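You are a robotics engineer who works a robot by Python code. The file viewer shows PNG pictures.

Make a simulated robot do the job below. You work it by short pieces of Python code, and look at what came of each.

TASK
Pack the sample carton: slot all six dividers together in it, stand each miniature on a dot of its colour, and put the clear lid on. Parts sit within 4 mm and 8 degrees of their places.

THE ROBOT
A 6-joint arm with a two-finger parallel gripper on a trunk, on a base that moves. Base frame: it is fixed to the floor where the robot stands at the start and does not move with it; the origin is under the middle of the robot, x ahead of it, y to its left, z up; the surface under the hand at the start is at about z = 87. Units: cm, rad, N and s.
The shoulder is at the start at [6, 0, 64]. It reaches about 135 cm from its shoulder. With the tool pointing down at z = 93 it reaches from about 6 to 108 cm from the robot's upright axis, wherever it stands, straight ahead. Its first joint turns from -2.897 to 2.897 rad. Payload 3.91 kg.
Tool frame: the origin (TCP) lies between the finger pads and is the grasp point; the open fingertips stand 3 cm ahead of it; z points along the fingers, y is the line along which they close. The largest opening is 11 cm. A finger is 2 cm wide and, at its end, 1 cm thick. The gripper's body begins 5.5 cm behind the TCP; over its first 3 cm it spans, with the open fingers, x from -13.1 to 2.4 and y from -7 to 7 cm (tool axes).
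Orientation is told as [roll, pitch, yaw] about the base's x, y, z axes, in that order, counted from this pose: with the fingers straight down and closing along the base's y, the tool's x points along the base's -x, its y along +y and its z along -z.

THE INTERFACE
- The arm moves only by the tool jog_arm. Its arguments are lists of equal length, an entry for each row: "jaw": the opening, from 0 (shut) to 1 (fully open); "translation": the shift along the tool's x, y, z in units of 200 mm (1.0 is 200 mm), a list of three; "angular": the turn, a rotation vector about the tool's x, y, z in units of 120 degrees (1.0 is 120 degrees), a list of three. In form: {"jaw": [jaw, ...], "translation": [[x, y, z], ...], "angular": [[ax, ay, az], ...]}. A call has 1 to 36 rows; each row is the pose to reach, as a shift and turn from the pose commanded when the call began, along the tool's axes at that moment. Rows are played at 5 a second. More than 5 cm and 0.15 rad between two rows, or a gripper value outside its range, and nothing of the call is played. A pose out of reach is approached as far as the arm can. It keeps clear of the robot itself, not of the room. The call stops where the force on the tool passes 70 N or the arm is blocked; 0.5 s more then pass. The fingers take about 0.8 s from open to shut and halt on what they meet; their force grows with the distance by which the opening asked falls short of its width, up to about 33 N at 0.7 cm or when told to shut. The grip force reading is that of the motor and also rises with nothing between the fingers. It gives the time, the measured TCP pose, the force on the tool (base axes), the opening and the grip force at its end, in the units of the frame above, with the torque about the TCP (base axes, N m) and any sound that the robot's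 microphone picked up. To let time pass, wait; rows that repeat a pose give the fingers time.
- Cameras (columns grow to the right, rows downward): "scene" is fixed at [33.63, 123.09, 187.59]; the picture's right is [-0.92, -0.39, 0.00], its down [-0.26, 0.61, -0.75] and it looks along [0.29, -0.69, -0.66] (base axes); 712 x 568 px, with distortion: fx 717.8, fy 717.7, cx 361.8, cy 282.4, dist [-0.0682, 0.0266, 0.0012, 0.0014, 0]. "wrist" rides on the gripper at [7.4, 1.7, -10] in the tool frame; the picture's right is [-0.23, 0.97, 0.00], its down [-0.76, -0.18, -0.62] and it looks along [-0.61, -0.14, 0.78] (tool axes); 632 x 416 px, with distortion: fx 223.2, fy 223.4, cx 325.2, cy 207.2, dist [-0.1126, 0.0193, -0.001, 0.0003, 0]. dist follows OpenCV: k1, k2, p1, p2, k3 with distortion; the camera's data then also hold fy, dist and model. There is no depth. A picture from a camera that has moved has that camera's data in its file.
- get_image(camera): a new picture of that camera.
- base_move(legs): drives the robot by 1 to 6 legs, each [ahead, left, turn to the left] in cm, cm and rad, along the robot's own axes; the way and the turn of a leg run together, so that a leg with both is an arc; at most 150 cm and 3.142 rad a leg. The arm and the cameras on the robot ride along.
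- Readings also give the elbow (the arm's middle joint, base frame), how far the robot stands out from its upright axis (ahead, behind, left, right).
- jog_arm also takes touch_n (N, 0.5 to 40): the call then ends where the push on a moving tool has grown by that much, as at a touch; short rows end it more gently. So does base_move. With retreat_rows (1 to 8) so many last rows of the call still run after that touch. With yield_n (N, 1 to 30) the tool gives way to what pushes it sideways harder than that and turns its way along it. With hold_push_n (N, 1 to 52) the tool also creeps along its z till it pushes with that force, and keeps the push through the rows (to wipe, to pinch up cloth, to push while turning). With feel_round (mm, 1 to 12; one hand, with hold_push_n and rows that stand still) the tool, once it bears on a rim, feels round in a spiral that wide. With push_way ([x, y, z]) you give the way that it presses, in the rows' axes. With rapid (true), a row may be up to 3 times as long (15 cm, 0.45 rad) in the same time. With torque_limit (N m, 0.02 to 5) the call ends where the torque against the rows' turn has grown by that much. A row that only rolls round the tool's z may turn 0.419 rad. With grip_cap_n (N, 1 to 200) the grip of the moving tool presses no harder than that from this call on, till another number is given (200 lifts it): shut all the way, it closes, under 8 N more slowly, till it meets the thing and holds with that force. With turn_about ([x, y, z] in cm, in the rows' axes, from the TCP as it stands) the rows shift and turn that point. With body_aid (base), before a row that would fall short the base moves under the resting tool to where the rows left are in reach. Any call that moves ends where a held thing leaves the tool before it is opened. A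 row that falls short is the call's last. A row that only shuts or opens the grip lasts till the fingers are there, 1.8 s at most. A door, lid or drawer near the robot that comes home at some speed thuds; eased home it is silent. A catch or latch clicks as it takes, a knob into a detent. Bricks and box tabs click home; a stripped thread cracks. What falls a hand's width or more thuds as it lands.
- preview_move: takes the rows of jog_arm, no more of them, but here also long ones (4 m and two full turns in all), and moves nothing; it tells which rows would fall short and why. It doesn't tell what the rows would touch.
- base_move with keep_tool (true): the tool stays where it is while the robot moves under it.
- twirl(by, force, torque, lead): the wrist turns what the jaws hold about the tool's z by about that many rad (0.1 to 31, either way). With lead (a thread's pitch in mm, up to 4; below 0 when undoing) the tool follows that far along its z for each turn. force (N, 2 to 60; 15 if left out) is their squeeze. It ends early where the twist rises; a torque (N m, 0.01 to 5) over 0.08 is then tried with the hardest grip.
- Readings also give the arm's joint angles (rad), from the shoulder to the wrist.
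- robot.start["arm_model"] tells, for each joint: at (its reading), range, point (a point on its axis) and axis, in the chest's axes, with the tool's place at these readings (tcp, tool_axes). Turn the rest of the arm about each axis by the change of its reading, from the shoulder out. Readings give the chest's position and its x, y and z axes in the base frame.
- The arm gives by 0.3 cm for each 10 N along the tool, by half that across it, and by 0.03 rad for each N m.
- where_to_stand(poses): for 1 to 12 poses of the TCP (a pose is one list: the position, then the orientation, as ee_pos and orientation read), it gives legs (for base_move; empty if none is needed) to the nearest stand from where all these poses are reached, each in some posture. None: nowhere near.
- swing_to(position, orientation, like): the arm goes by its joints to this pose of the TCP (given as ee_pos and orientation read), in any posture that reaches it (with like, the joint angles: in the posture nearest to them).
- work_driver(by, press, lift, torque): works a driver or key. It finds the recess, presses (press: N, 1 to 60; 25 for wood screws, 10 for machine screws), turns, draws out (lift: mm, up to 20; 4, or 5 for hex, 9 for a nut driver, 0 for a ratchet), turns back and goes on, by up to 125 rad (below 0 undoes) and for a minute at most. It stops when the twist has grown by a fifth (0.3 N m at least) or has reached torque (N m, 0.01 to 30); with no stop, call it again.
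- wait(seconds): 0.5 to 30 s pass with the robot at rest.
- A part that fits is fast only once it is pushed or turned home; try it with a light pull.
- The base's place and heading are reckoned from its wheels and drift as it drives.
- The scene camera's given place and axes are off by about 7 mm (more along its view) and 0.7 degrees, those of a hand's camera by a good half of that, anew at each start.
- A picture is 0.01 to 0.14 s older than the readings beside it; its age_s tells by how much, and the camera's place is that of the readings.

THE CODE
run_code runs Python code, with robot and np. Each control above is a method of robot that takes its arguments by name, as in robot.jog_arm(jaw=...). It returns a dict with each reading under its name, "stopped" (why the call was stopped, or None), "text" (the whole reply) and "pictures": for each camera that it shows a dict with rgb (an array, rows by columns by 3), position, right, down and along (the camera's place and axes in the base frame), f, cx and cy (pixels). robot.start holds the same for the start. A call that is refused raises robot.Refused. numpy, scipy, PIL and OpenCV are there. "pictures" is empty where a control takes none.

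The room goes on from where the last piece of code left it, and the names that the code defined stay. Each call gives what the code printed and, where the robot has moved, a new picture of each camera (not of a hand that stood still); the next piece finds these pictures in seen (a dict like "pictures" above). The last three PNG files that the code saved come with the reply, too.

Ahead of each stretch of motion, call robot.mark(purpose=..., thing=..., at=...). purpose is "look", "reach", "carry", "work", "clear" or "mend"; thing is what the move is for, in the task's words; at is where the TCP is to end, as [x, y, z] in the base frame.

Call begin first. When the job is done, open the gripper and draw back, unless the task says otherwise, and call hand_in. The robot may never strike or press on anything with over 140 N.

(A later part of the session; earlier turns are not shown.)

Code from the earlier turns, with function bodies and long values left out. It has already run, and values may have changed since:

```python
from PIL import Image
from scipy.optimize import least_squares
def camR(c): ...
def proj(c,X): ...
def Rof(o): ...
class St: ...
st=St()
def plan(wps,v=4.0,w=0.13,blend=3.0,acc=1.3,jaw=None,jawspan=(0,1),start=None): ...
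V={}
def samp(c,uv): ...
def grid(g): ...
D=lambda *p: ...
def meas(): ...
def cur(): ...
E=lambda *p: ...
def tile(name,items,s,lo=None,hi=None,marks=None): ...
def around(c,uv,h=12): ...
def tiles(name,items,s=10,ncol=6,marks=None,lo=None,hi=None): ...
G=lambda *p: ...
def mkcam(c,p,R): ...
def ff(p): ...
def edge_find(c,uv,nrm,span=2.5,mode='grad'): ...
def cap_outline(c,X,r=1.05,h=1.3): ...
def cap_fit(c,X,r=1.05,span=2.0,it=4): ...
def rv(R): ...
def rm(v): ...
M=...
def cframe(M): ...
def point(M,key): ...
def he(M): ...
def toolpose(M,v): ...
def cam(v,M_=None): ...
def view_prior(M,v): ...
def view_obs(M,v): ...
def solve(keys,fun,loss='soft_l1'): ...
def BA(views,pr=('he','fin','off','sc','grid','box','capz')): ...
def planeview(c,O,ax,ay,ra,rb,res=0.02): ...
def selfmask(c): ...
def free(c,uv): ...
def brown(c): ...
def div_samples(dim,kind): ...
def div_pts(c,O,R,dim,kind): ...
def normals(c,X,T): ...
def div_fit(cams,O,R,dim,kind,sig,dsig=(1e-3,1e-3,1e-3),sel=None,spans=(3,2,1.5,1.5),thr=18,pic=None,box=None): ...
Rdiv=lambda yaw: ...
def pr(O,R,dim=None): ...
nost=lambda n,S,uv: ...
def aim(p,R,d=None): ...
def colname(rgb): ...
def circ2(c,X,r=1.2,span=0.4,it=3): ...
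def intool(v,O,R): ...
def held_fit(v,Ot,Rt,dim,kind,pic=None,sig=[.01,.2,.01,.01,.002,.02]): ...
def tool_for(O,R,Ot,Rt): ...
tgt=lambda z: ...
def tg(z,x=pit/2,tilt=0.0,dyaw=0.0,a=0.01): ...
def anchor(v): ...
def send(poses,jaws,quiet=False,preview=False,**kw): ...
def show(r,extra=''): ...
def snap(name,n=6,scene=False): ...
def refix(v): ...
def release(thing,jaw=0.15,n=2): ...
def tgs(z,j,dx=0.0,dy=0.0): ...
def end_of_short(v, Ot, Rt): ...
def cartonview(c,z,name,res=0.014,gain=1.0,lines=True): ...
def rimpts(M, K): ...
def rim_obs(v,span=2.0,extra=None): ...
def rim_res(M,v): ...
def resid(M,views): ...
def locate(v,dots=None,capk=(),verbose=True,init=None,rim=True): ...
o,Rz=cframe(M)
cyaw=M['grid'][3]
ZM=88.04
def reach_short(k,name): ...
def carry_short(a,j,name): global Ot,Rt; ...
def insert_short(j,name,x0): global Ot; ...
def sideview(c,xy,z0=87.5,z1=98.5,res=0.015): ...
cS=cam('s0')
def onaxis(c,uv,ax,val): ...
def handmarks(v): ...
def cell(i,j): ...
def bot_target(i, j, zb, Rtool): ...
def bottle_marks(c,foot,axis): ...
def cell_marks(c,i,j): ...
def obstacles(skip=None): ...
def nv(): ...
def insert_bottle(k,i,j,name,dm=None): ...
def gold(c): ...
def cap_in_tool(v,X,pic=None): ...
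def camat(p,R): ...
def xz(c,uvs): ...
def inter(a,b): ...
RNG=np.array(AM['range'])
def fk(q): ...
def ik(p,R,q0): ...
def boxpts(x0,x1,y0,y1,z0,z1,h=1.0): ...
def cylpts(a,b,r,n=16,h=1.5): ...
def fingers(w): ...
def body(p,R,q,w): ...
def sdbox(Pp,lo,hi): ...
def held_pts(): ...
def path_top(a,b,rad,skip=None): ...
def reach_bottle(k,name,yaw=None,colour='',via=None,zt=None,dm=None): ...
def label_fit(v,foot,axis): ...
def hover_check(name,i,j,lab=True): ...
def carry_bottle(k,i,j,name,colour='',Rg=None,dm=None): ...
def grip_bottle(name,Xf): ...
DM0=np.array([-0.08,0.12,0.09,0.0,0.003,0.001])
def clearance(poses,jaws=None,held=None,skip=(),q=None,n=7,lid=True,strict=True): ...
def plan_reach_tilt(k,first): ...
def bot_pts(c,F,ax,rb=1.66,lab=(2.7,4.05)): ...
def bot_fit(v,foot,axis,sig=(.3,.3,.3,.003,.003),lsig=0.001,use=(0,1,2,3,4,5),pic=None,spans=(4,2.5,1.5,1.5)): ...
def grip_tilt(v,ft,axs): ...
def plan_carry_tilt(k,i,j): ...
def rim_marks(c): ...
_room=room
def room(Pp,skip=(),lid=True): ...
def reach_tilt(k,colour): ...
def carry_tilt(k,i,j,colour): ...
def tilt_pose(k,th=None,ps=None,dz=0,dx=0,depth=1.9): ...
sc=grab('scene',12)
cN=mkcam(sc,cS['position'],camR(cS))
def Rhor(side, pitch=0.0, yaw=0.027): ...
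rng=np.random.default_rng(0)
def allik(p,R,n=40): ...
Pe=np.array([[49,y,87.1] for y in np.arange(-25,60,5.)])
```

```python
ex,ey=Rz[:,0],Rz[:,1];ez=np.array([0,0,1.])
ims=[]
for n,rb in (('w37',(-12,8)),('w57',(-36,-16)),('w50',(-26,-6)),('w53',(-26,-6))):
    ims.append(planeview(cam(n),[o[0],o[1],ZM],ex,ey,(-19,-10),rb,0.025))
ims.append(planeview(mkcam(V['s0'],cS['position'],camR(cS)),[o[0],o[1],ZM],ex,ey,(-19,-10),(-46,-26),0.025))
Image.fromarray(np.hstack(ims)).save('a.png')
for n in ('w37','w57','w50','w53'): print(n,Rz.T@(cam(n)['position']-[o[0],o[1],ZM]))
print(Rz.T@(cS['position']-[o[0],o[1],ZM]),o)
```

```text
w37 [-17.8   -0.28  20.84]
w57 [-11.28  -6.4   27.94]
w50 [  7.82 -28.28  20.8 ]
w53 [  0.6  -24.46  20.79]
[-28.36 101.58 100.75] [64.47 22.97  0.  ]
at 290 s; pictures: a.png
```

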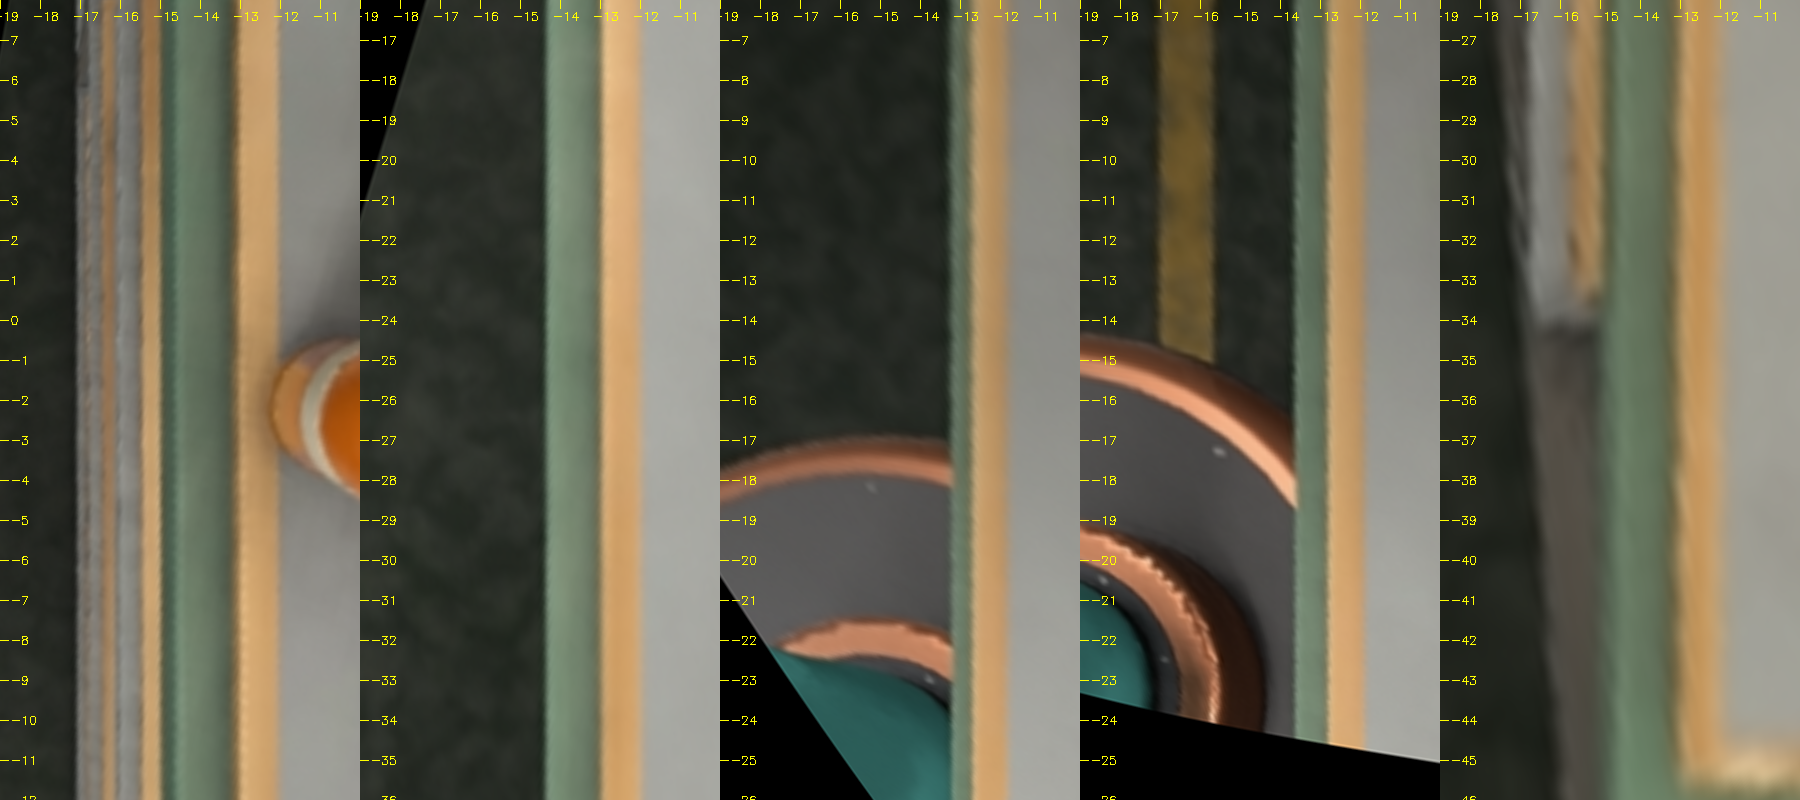

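```python
V['sN']=sc
def lid_edges(c,p,R,dim,step=0.5,sil=True):
    """p: centre of the rim plane, R: lid axes; dim: a,b,H. returns local pts, tangents of silhouette edges (or all visible)"""
    a,b,H=dim;q=R.T@(c['position']-p);lo=np.array([-a,-b,0]);hi=np.array([a,b,H]);out=[]
    vis=lambda ax,s:(q[ax]>hi[ax]) if s else (q[ax]<lo[ax])
    for ax in range(3):
        o1,o2=[k for k in range(3) if k!=ax]
        for s1 in(0,1):
            for s2 in(0,1):
                nv_=int(vis(o1,s1))+int(vis(o2,s2))
                if nv_==1 or (not sil and nv_==2):
                    L=hi[ax]-lo[ax]
                    for t in np.linspace(0.4/L,1-0.4/L,max(3,int(L/step))):
                        u=np.zeros(3);u[ax]=t;u[o1]=s1;u[o2]=s2;out.append(np.r_[u,ax])
    return np.array(out)
def lid_pts(K,p,R,dim):
    a,b,H=dim;return p+(np.array([-a,-b,0])+K[:,:3]*np.array([2*a,2*b,H]))@R.T
def lid_obs(c,p,R,dim,span=2.5,wrist=True,thr=8,sel=None):
    K=lid_edges(c,p,R,dim);X=lid_pts(K,p,R,dim);T=R.T[K[:,3].astype(int)]
    Y=(X-c['position'])@camR(c);ok=(Y[:,2]>1)&(np.hypot(Y[:,0],Y[:,1])<2.0*Y[:,2])
    K,X,T=K[ok],X[ok],T[ok];uv,n=normals(c,X,T);h,w=c['avg'].shape[:2]
    ok=(uv[:,0]>6)&(uv[:,0]<w-6)&(uv[:,1]>6)&(uv[:,1]<h-6)
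    if wrist: ok&=free(c,np.clip(uv,0,[w-1,h-1]))
    if sel is not None: ok&=sel(K,uv)
    K,uv,n=K[ok],uv[ok],n[ok];off,sg=edge_find(c,uv,n,span);ok=sg>thr
    return K[ok],(uv+n*off[:,None])[ok],n[ok]
LV={'w0':cam('w0'),'w1':cam('w1'),'w44':cam('w44'),'w47':cam('w47'),'w63':cam('w63'),'w60':cam('w60'),'sN':cN}
x=np.r_[88.8,-9.7,0.027,6.6,10.7,5.6,np.zeros(3*len(LV))]
def unp(x): return np.array([x[0],x[1],ZM]),rm(np.array([0,0,x[2]])),x[3:6]
for span in(4,3,2,1.5):
    p,R,dim=unp(x)
    OB={n:lid_obs(c,p+x[6+3*k:9+3*k],R,dim,span,n!='sN') for k,(n,c) in enumerate(LV.items())}
    def f(x):
        p,R,dim=unp(x);r=[]
        for k,(n,c) in enumerate(LV.items()):
            K,t,nn=OB[n];r.append(((proj(c,lid_pts(K,p+x[6+3*k:9+3*k],R,dim))-t)*nn).sum(1)/0.4)
        return np.r_[np.concatenate(r),x[6:]/0.04]
    s=least_squares(f,x,loss='cauchy');x=s.x
    print(x[:6].round(3),np.median(np.abs(s.fun)).round(2))
print(x[6:].reshape(-1,3).round(2))
xl=x.copy();p,R,dim=unp(x)
mk={n:proj(c,lid_pts(OB[n][0],p+x[6+3*k:9+3*k],R,dim)) for k,(n,c) in enumerate(LV.items())}
tile('a.png',[(LV['w47'],(350,30,632,310))],4,40,200,[mk['w47']])
tile('b.png',[(LV['w0'],(265,155,400,260)),(LV['sN'],(305,145,420,240))],7,40,200,[mk['w0'],mk['sN']])
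print('lid in carton coords',Rz.T@(p-o))
im=[planeview(c,[o[0],o[1],ZM],ey,-ex,(-49,-41),(-32,-14),0.025) for c in (LV['w47'],LV['w0'],LV['w1'],cN)]
Image.fromarray(np.hstack(im)).save('c.png')
for n in('w47','w0','w1','sN'): print(n,Rz.T@(LV[n]['position']-[o[0],o[1],ZM]))
```

```text
[88.32 -9.23  0.03  6.79 10.72  5.88] 0.42
[88.3  -9.23  0.03  6.81 10.71  5.88] 0.42
[88.3  -9.23  0.03  6.81 10.71  5.88] 0.41
[88.3  -9.24  0.03  6.81 10.71  5.88] 0.39
[[ 0.08  0.01  0.01]
 [-0.02  0.08  0.24]
 [-0.19 -0.03 -1.18]
 [ 0.01 -0.18 -0.82]
 [-0.12 -0.01  0.  ]
 [-0.    0.02  0.01]
 [ 0.11  0.   -0.09]]
lid in carton coords [ 22.94 -32.84  88.04]
w47 [ 32.87 -47.59  20.68]
w0 [ -7.78 -27.36  41.21]
w1 [  0.82 -12.62  34.02]
sN [-28.36 101.58 100.75]
at 290 s; pictures: a.png, b.png, c.png
```

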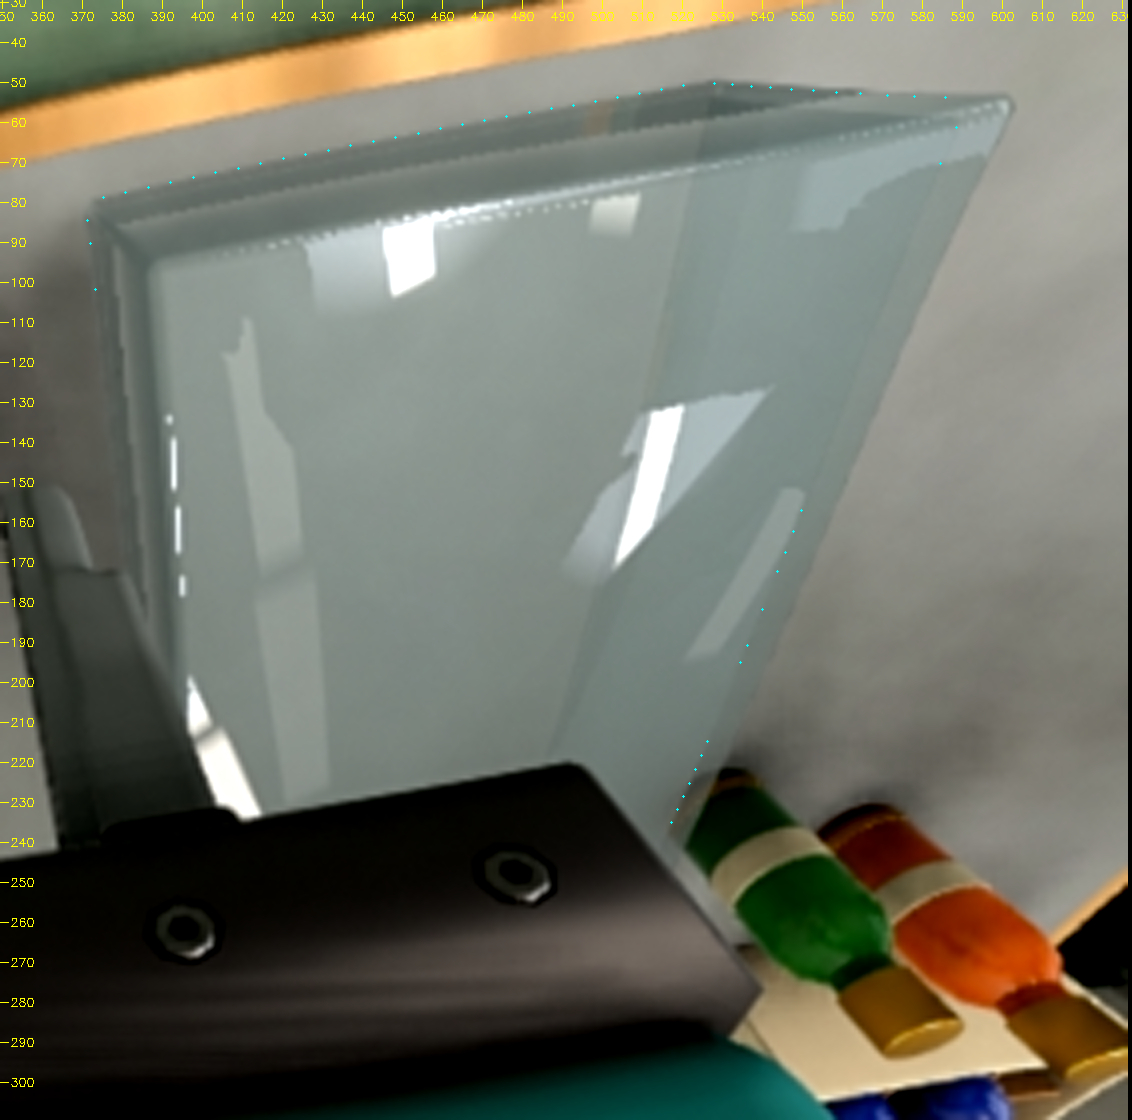

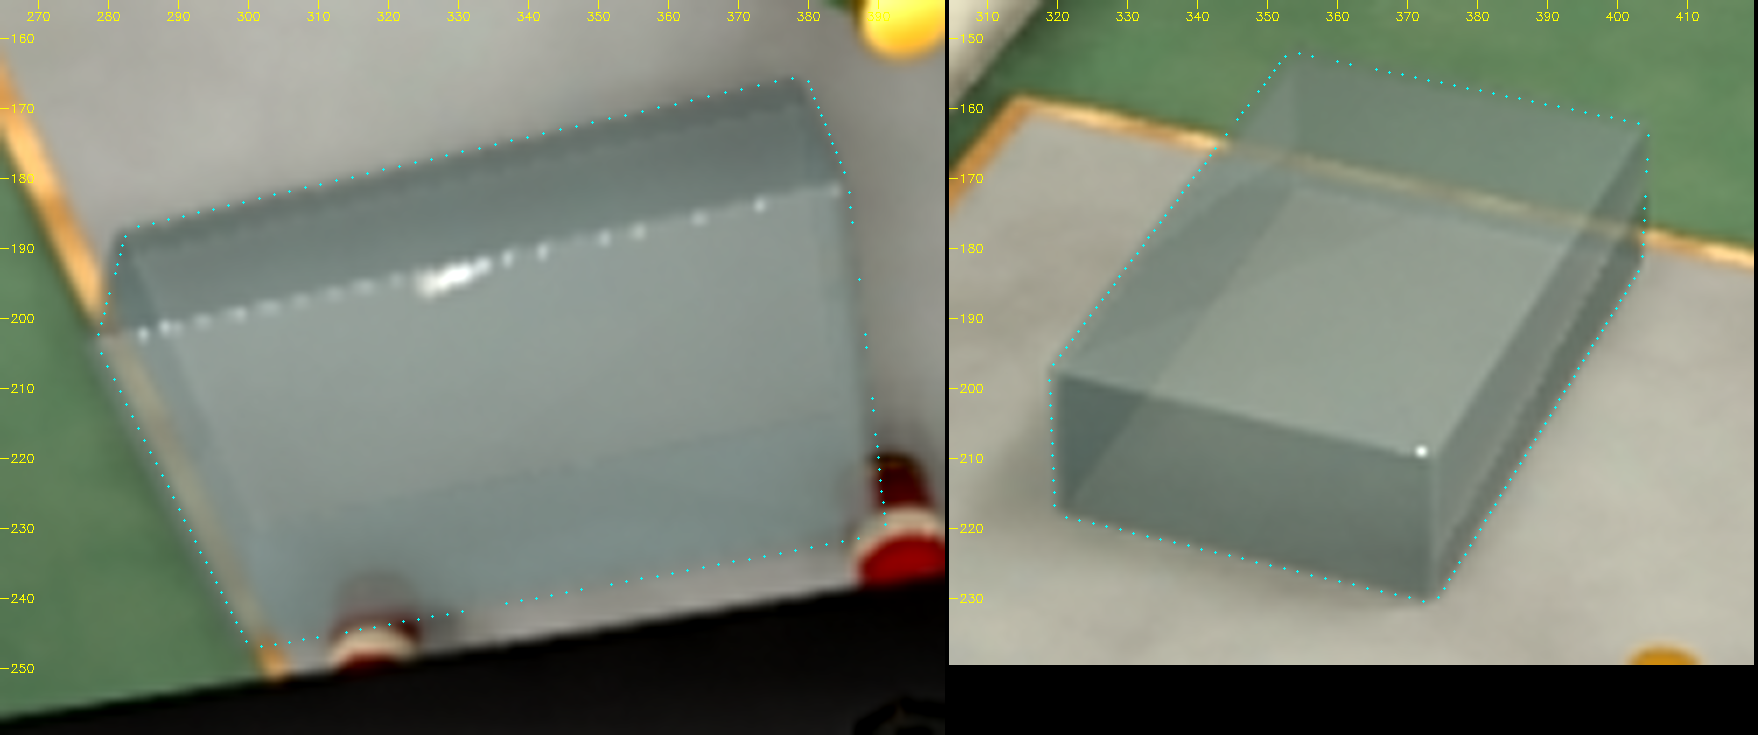

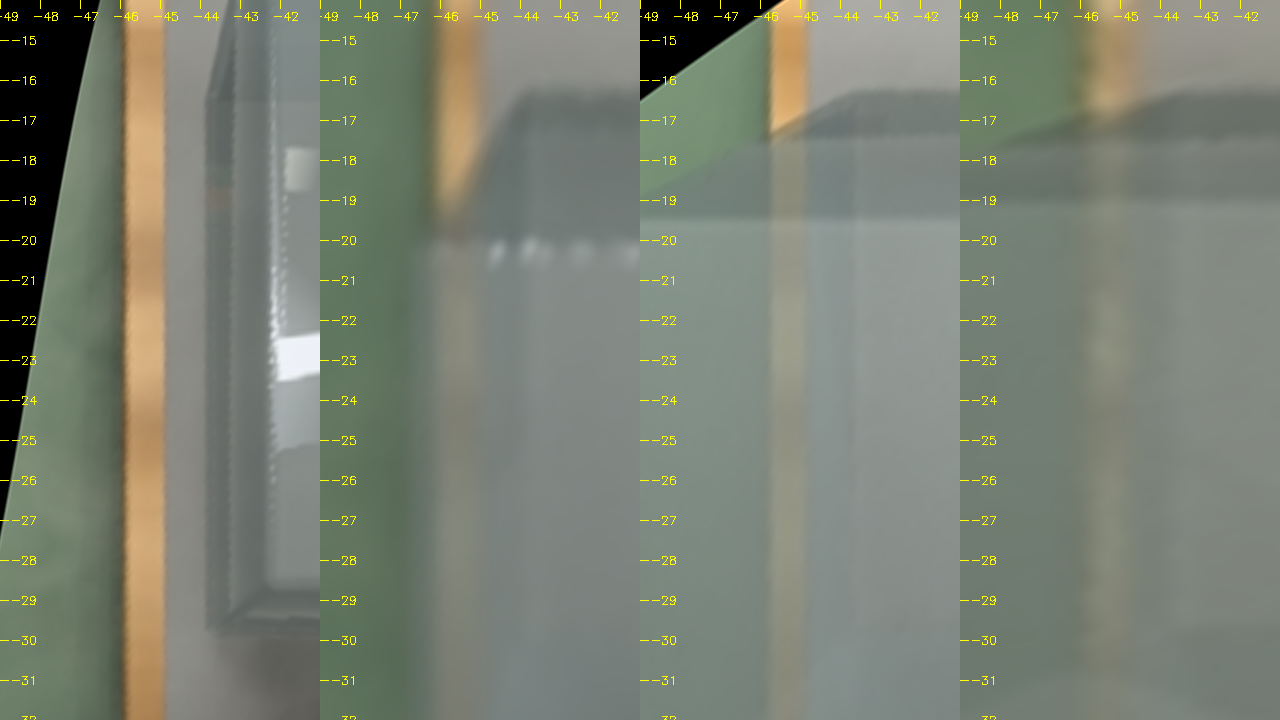

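```python
def cau(r): return np.sign(r)*np.sqrt(np.log1p(r*r))
c0=o+Rz@np.array([23.1,-33.1,0])
x=np.r_[c0[0],c0[1],0.027,6.7,10.8,5.6,np.zeros(3*len(LV))]
for span in(5,4,3,2,1.5):
    p,R,dim=unp(x)
    OB={n:lid_obs(c,p+x[6+3*k:9+3*k],R,dim,span if n in('w44','w47') else min(span,2.5),n!='sN',thr=10) for k,(n,c) in enumerate(LV.items())}
    def f(x):
        p,R,dim=unp(x);r=[]
        for k,(n,c) in enumerate(LV.items()):
            K,t,nn=OB[n];r.append(cau(((proj(c,lid_pts(K,p+x[6+3*k:9+3*k],R,dim))-t)*nn).sum(1)/0.5))
        return np.r_[np.concatenate(r),x[6:]/0.04]
    s=least_squares(f,x);x=s.x
    print(x[:6].round(3).tolist(),np.median(np.abs(s.fun)).round(2),[len(OB[n][0]) for n in OB])
print(x[6:].reshape(-1,3).round(2))
xl=x.copy();p,R,dim=unp(x)
mk={n:proj(c,lid_pts(lid_edges(c,p,R,dim,sil=False),p+x[6+3*k:9+3*k],R,dim)) for k,(n,c) in enumerate(LV.items())}
mk={n:m[np.abs(m).max(1)<2000] for n,m in mk.items()}
tile('a.png',[(LV['w47'],(350,30,632,310))],4,40,200,[mk['w47']])
tile('b.png',[(LV['w44'],(320,0,632,160))],5,40,200,[mk['w44']])
tile('c.png',[(LV['w1'],(0,10,230,210))],5,40,200,[mk['w1']])
print('lid in carton coords',Rz.T@(p-o))
```

```text
[88.332, -9.335, 0.027, 6.786, 10.771, 5.932] 0.36 [146, 121, 46, 68, 158, 69, 142]
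[88.338, -9.319, 0.028, 6.796, 10.779, 5.94] 0.33 [151, 126, 53, 76, 160, 70, 141]
[88.343, -9.316, 0.028, 6.798, 10.782, 5.935] 0.32 [151, 125, 56, 66, 158, 71, 142]
[88.343, -9.315, 0.027, 6.797, 10.78, 5.937] 0.32 [145, 120, 49, 66, 159, 71, 141]
[88.34, -9.309, 0.027, 6.794, 10.78, 5.937] 0.31 [136, 121, 44, 65, 157, 71, 135]
[[ 0.04  0.05 -0.02]
 [ 0.03  0.04  0.03]
 [-0.11  0.06 -0.  ]
 [ 0.07 -0.16 -0.05]
 [-0.03 -0.04 -0.07]
 [-0.02  0.01 -0.02]
 [ 0.03  0.03 -0.03]]
lid in carton coords [ 22.99 -32.91  88.04]
at 290 s; pictures: a.png, b.png, c.png
```

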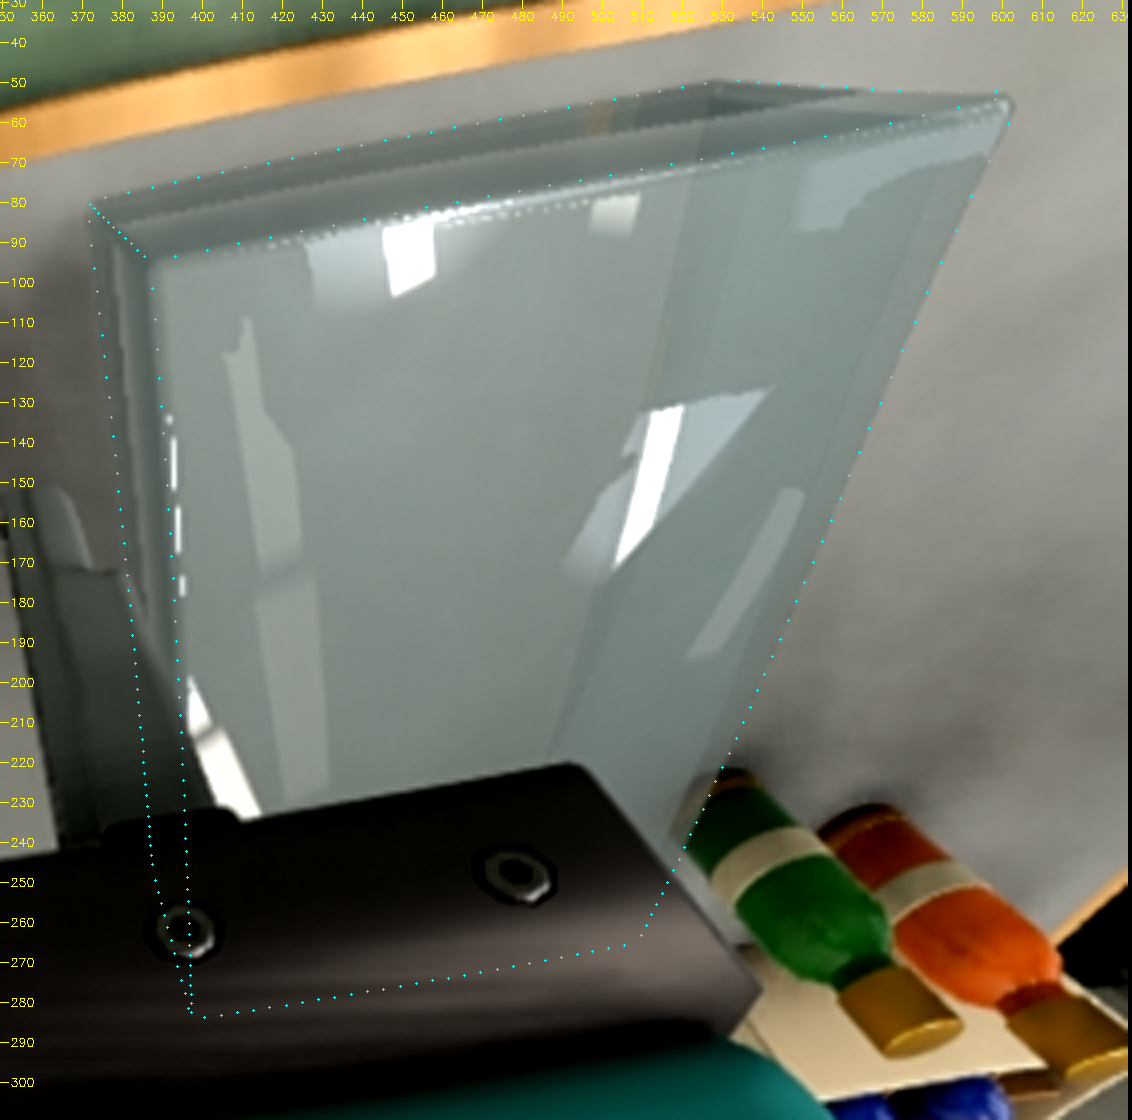

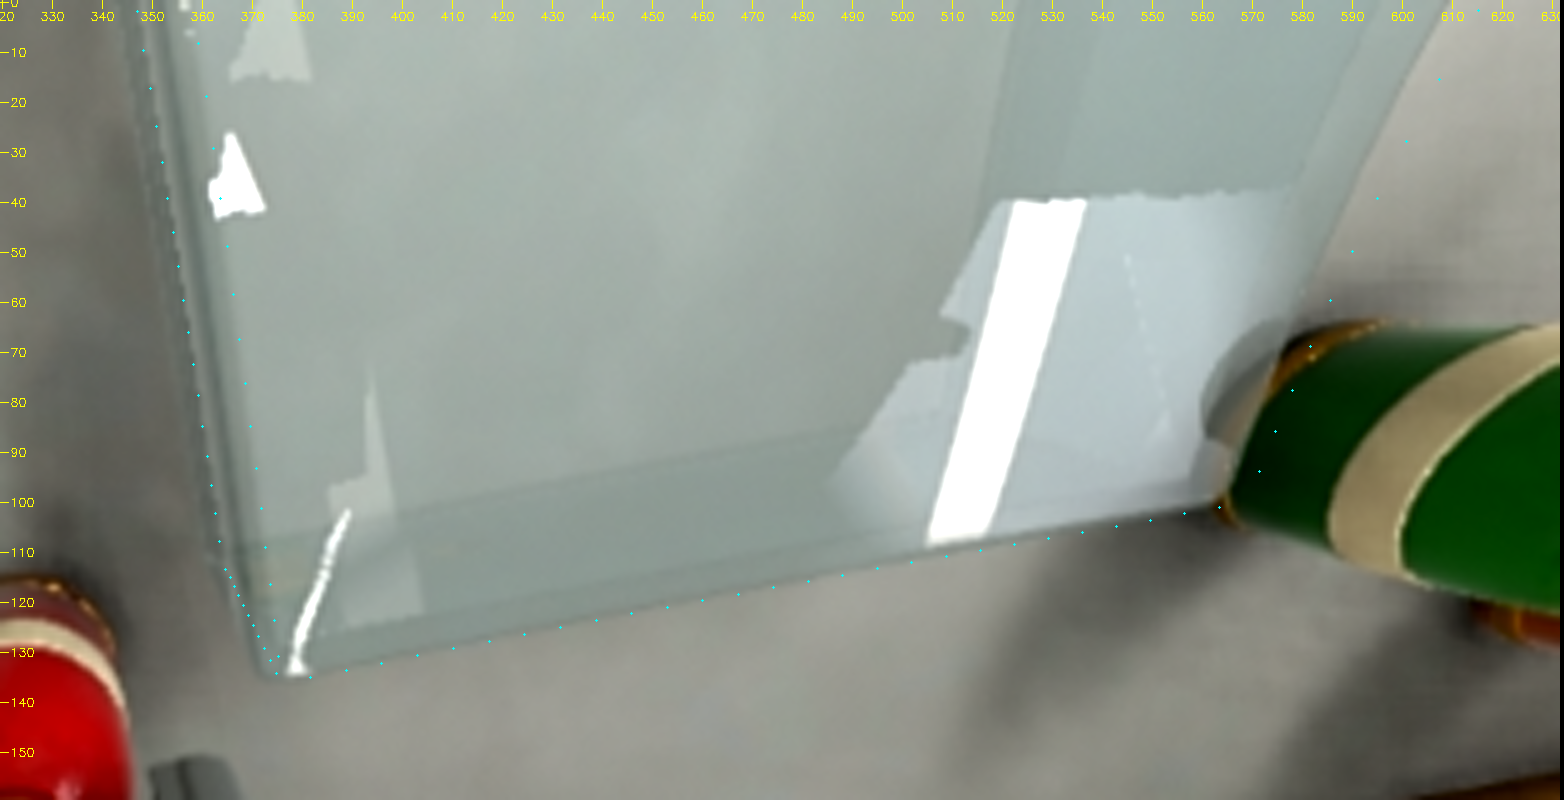

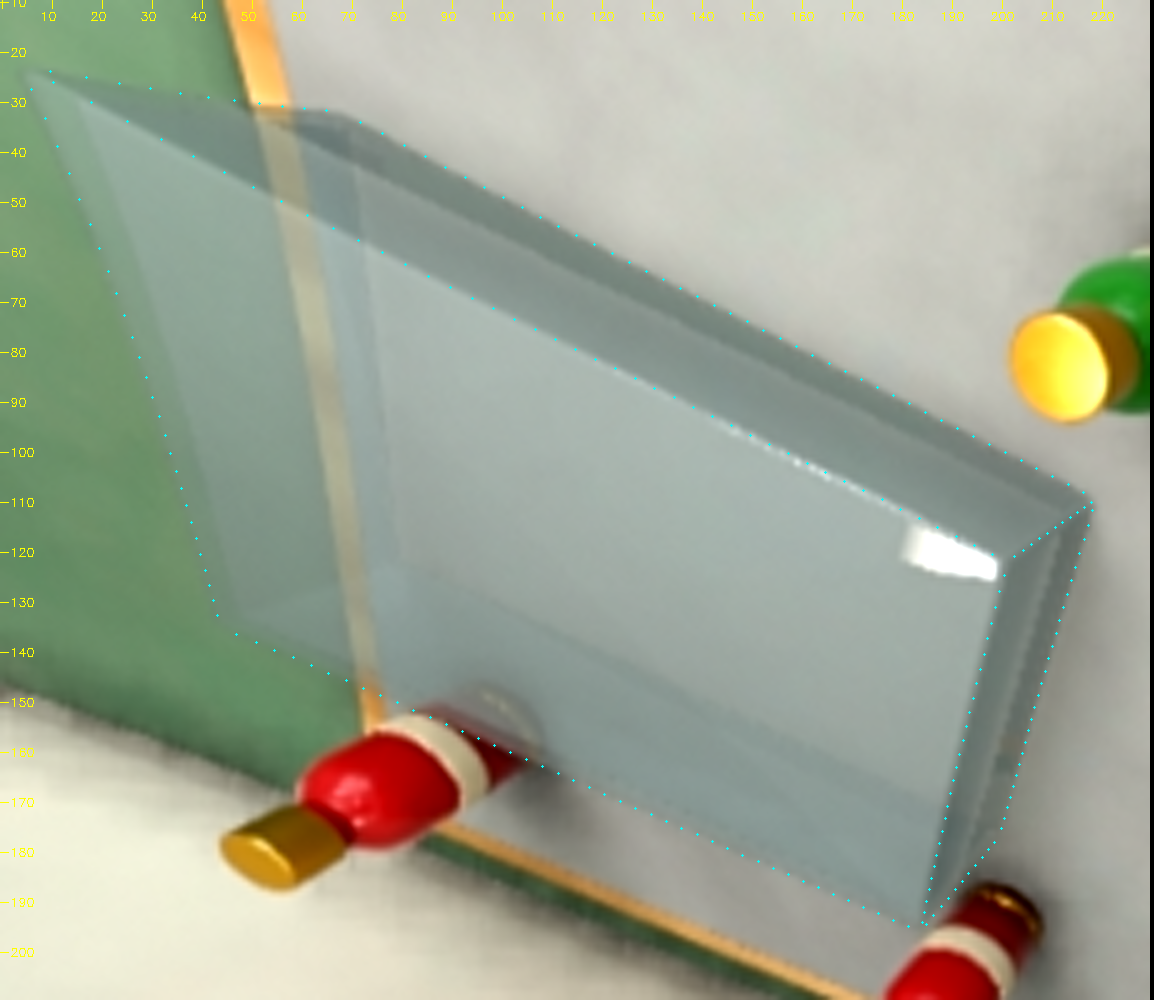

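```python
def W3(u,v,z): return np.array([o[0],o[1],0])+u*ex+v*ey+z*ez
def Rside(al,yaw=None): return Rof([np.pi/2-al,0,cyaw if yaw is None else yaw])
print(Rside(0.23).round(2))
ZT=ZM-1.25
def tcp_from_tip(tip,R,w): # tip = upper (pad) corner of the lower fingertip
    return np.array(tip)-R@np.array([0,-w/2,3.0])
qn=np.array(st.r['joint angles'])
for u in (23,20,17,12):
  for al in (0.23,0.3):
    R=Rside(al)
    for dv in(0,-3):
        p=tcp_from_tip(W3(u,-47.1+dv,ZT+1.08),R,10)
        q,e=ik(p,R,np.array([0.5,0.6,0,1.0,-1.2,1.8,0.5]));print(u,al,dv,p.round(1),q.round(2),round(e,2))
R=Rside(0.03);p=W3(0,-13.8,96.0);print(ik(p,R,q))
```

```text
[[-1.   -0.01 -0.03]
 [-0.03  0.23  0.97]
 [ 0.    0.97 -0.23]]
23 0.23 0 [ 88.8 -25.3  93.4] [ 0.5   0.68  0.    1.15  1.18  2.   -0.4 ] 0.0
23 0.23 -3 [ 88.9 -28.3  93.4] [ 0.53  0.7   0.    1.11  1.18  2.01 -0.39] 0.73
23 0.3 0 [ 88.8 -24.9  93.5] [ 0.49  0.66  0.    1.14  1.12  1.97 -0.41] 0.0
23 0.3 -3 [ 88.9 -27.9  93.5] [ 0.52  0.69  0.    1.09  1.12  2.01 -0.4 ] 0.0
20 0.23 0 [ 85.8 -25.4  93.4] [ 0.51  0.63  0.    1.23  1.16  2.   -0.44] 0.0
20 0.23 -3 [ 85.9 -28.4  93.4] [ 0.54  0.65  0.    1.2   1.16  2.01 -0.44] 0.74
20 0.3 0 [ 85.8 -25.   93.5] [ 0.51  0.61  0.    1.23  1.1   1.97 -0.45] 0.0
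20 0.3 -3 [ 85.9 -28.   93.5] [ 0.54  0.64  0.    1.18  1.1   2.   -0.44] 0.0
17 0.23 0 [ 82.8 -25.4  93.4] [ 0.53  0.58  0.    1.31  1.14  2.   -0.48] 0.0
17 0.23 -3 [ 82.9 -28.4  93.4] [ 0.56  0.6   0.    1.28  1.13  2.01 -0.48] 0.79
17 0.3 0 [ 82.8 -25.   93.5] [ 0.52  0.57  0.    1.31  1.08  1.97 -0.49] 0.0
17 0.3 -3 [ 82.9 -28.   93.5] [ 0.55  0.59  0.    1.26  1.08  2.   -0.49] 0.0
12 0.23 0 [ 77.8 -25.6  93.4] [ 0.56  0.51  0.    1.43  1.1   2.01 -0.55] 0.0
12 0.23 -3 [ 77.9 -28.6  93.4] [ 0.59  0.52  0.    1.4   1.09  2.01 -0.55] 0.96
12 0.3 0 [ 77.8 -25.2  93.5] [ 0.56  0.49  0.    1.43  1.05  1.97 -0.55] 0.0
12 0.3 -3 [ 77.9 -28.2  93.5] [ 0.58  0.52  0.    1.38  1.04  2.01 -0.55] 0.0
(array([ 0.19,  0.12,  0.  ,  2.02,  1.43,  1.74, -0.59]), np.float64(1.3870957231286932e-11))
at 290 s; pictures: none, as the robot has not moved
```

```python
LID={'p':W3(23.0,-32.95,ZM),'R':Rz.copy(),'dim':np.array([6.78,10.82,5.92])}
_room0=_room
def _room(Pp,skip=(),lid=True):
    d=_room0(Pp,skip,False)
    Lc=(Pp-[o[0],o[1],0])@Rz
    d['table']=np.minimum(sdbox(Lc,[-14.5,-66,0],[60,100,ZT]),sdbox(Lc,[-13,-45.95,0],[43,46,ZM]))
    if lid:
        a,b,H=LID['dim'];d['lid']=sdbox((Pp-LID['p'])@LID['R'],[-a,-b,0],[a,b,H])
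    return d
p,R=cur();Rv=Rof([0,0,cyaw-0.03])
st.d=DM0.copy()
pe=W3(26.3,-19.0,94.7)
wps=[(p-3.0*R[:,2]+[0,0,2.6],R),(np.array([61,18,107.]),Rof([0,-0.85,cyaw])),aim(W3(25.5,-18.3,103),Rv),aim(pe,Rv)]
poses,jaws=plan(wps,v=4.0,w=0.13,blend=[2,8,4])
clearance(poses,jaws)
robot.mark(purpose='reach',thing='clear lid',at=pe.tolist())
send(poses,jaws)
c=snap('w71');c=locate('w71',dots=[],rim=False)
```

```text
rows 16 ik err 0.0 max dq 0.33 q end [-0.05  0.46  0.    1.19 -0.    1.48  0.06] room (4.2, ('copper', 'wall')) [(('fingers', 'P2'), (0.3, 0)), (('fingers', 'O3'), (0.5, 0)), (('fingers', 'lid'), (0.6, 15)), (('fingers', 'G1'), (0.8, 0)), (('fingers', 'P3'), (2.2, 0)), (('fingers', 'O2'), (2.3, 0)), (('fingers', 'carton'), (2.4, 0))]
t 293.5 pos [91.2, 4.73, 94.46] ori [0.0, 0.001, -0.003] F [0.3, -0.2, 0.0] T [-0.02, -0.04, -0.01] w 2.79 gf 0.0 stop  
w71 obs [] rms None rim 0 None 
  d [-0.1013, 0.1477, -0.0387, -0.0001, 0.0039, 0.0011] sd [0.062, 0.065, 0.096] tool [91.253, 4.716, 94.571] [-0.0001, 0.0009, -0.0027]
at 293 s; pictures: scene, wrist
```

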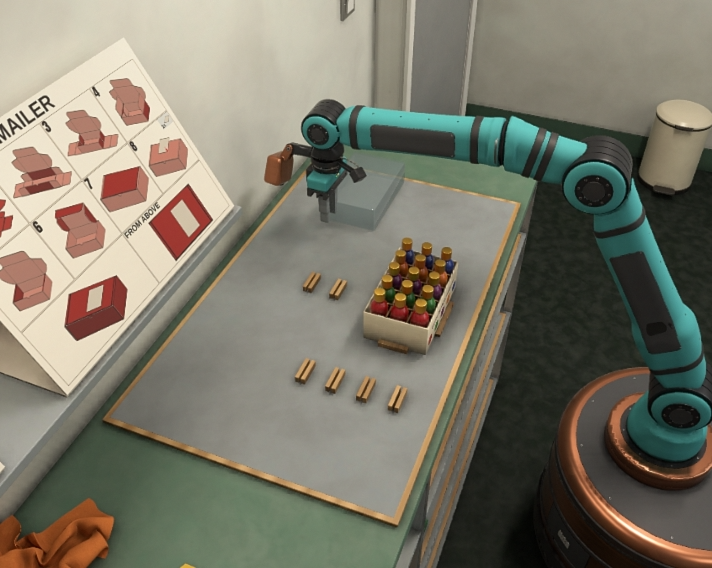

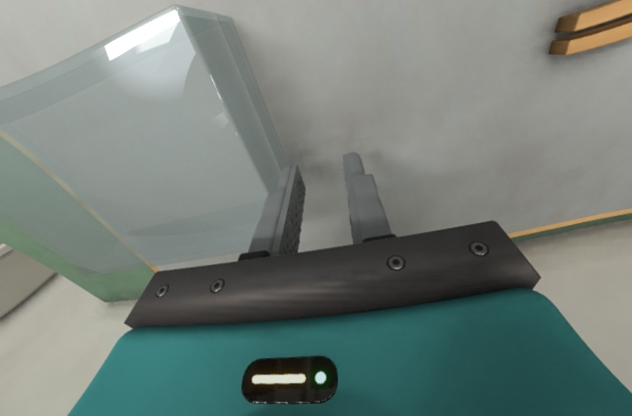

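```python
c=cam('w71')
mk=proj(c,lid_pts(lid_edges(c,LID['p'],LID['R'],LID['dim'],sil=False),LID['p'],LID['R'],LID['dim']));mk=mk[np.abs(mk).max(1)<2000]
tile('a.png',[(c,(60,0,310,200))],6,90,200,[mk])
tile('b.png',[(c,(255,140,400,260))],10,30,200)
tile('c.png',[(c,(130,0,270,110))],11,110,190)
```

```text
at 293 s; pictures: a.png, b.png, c.png
```

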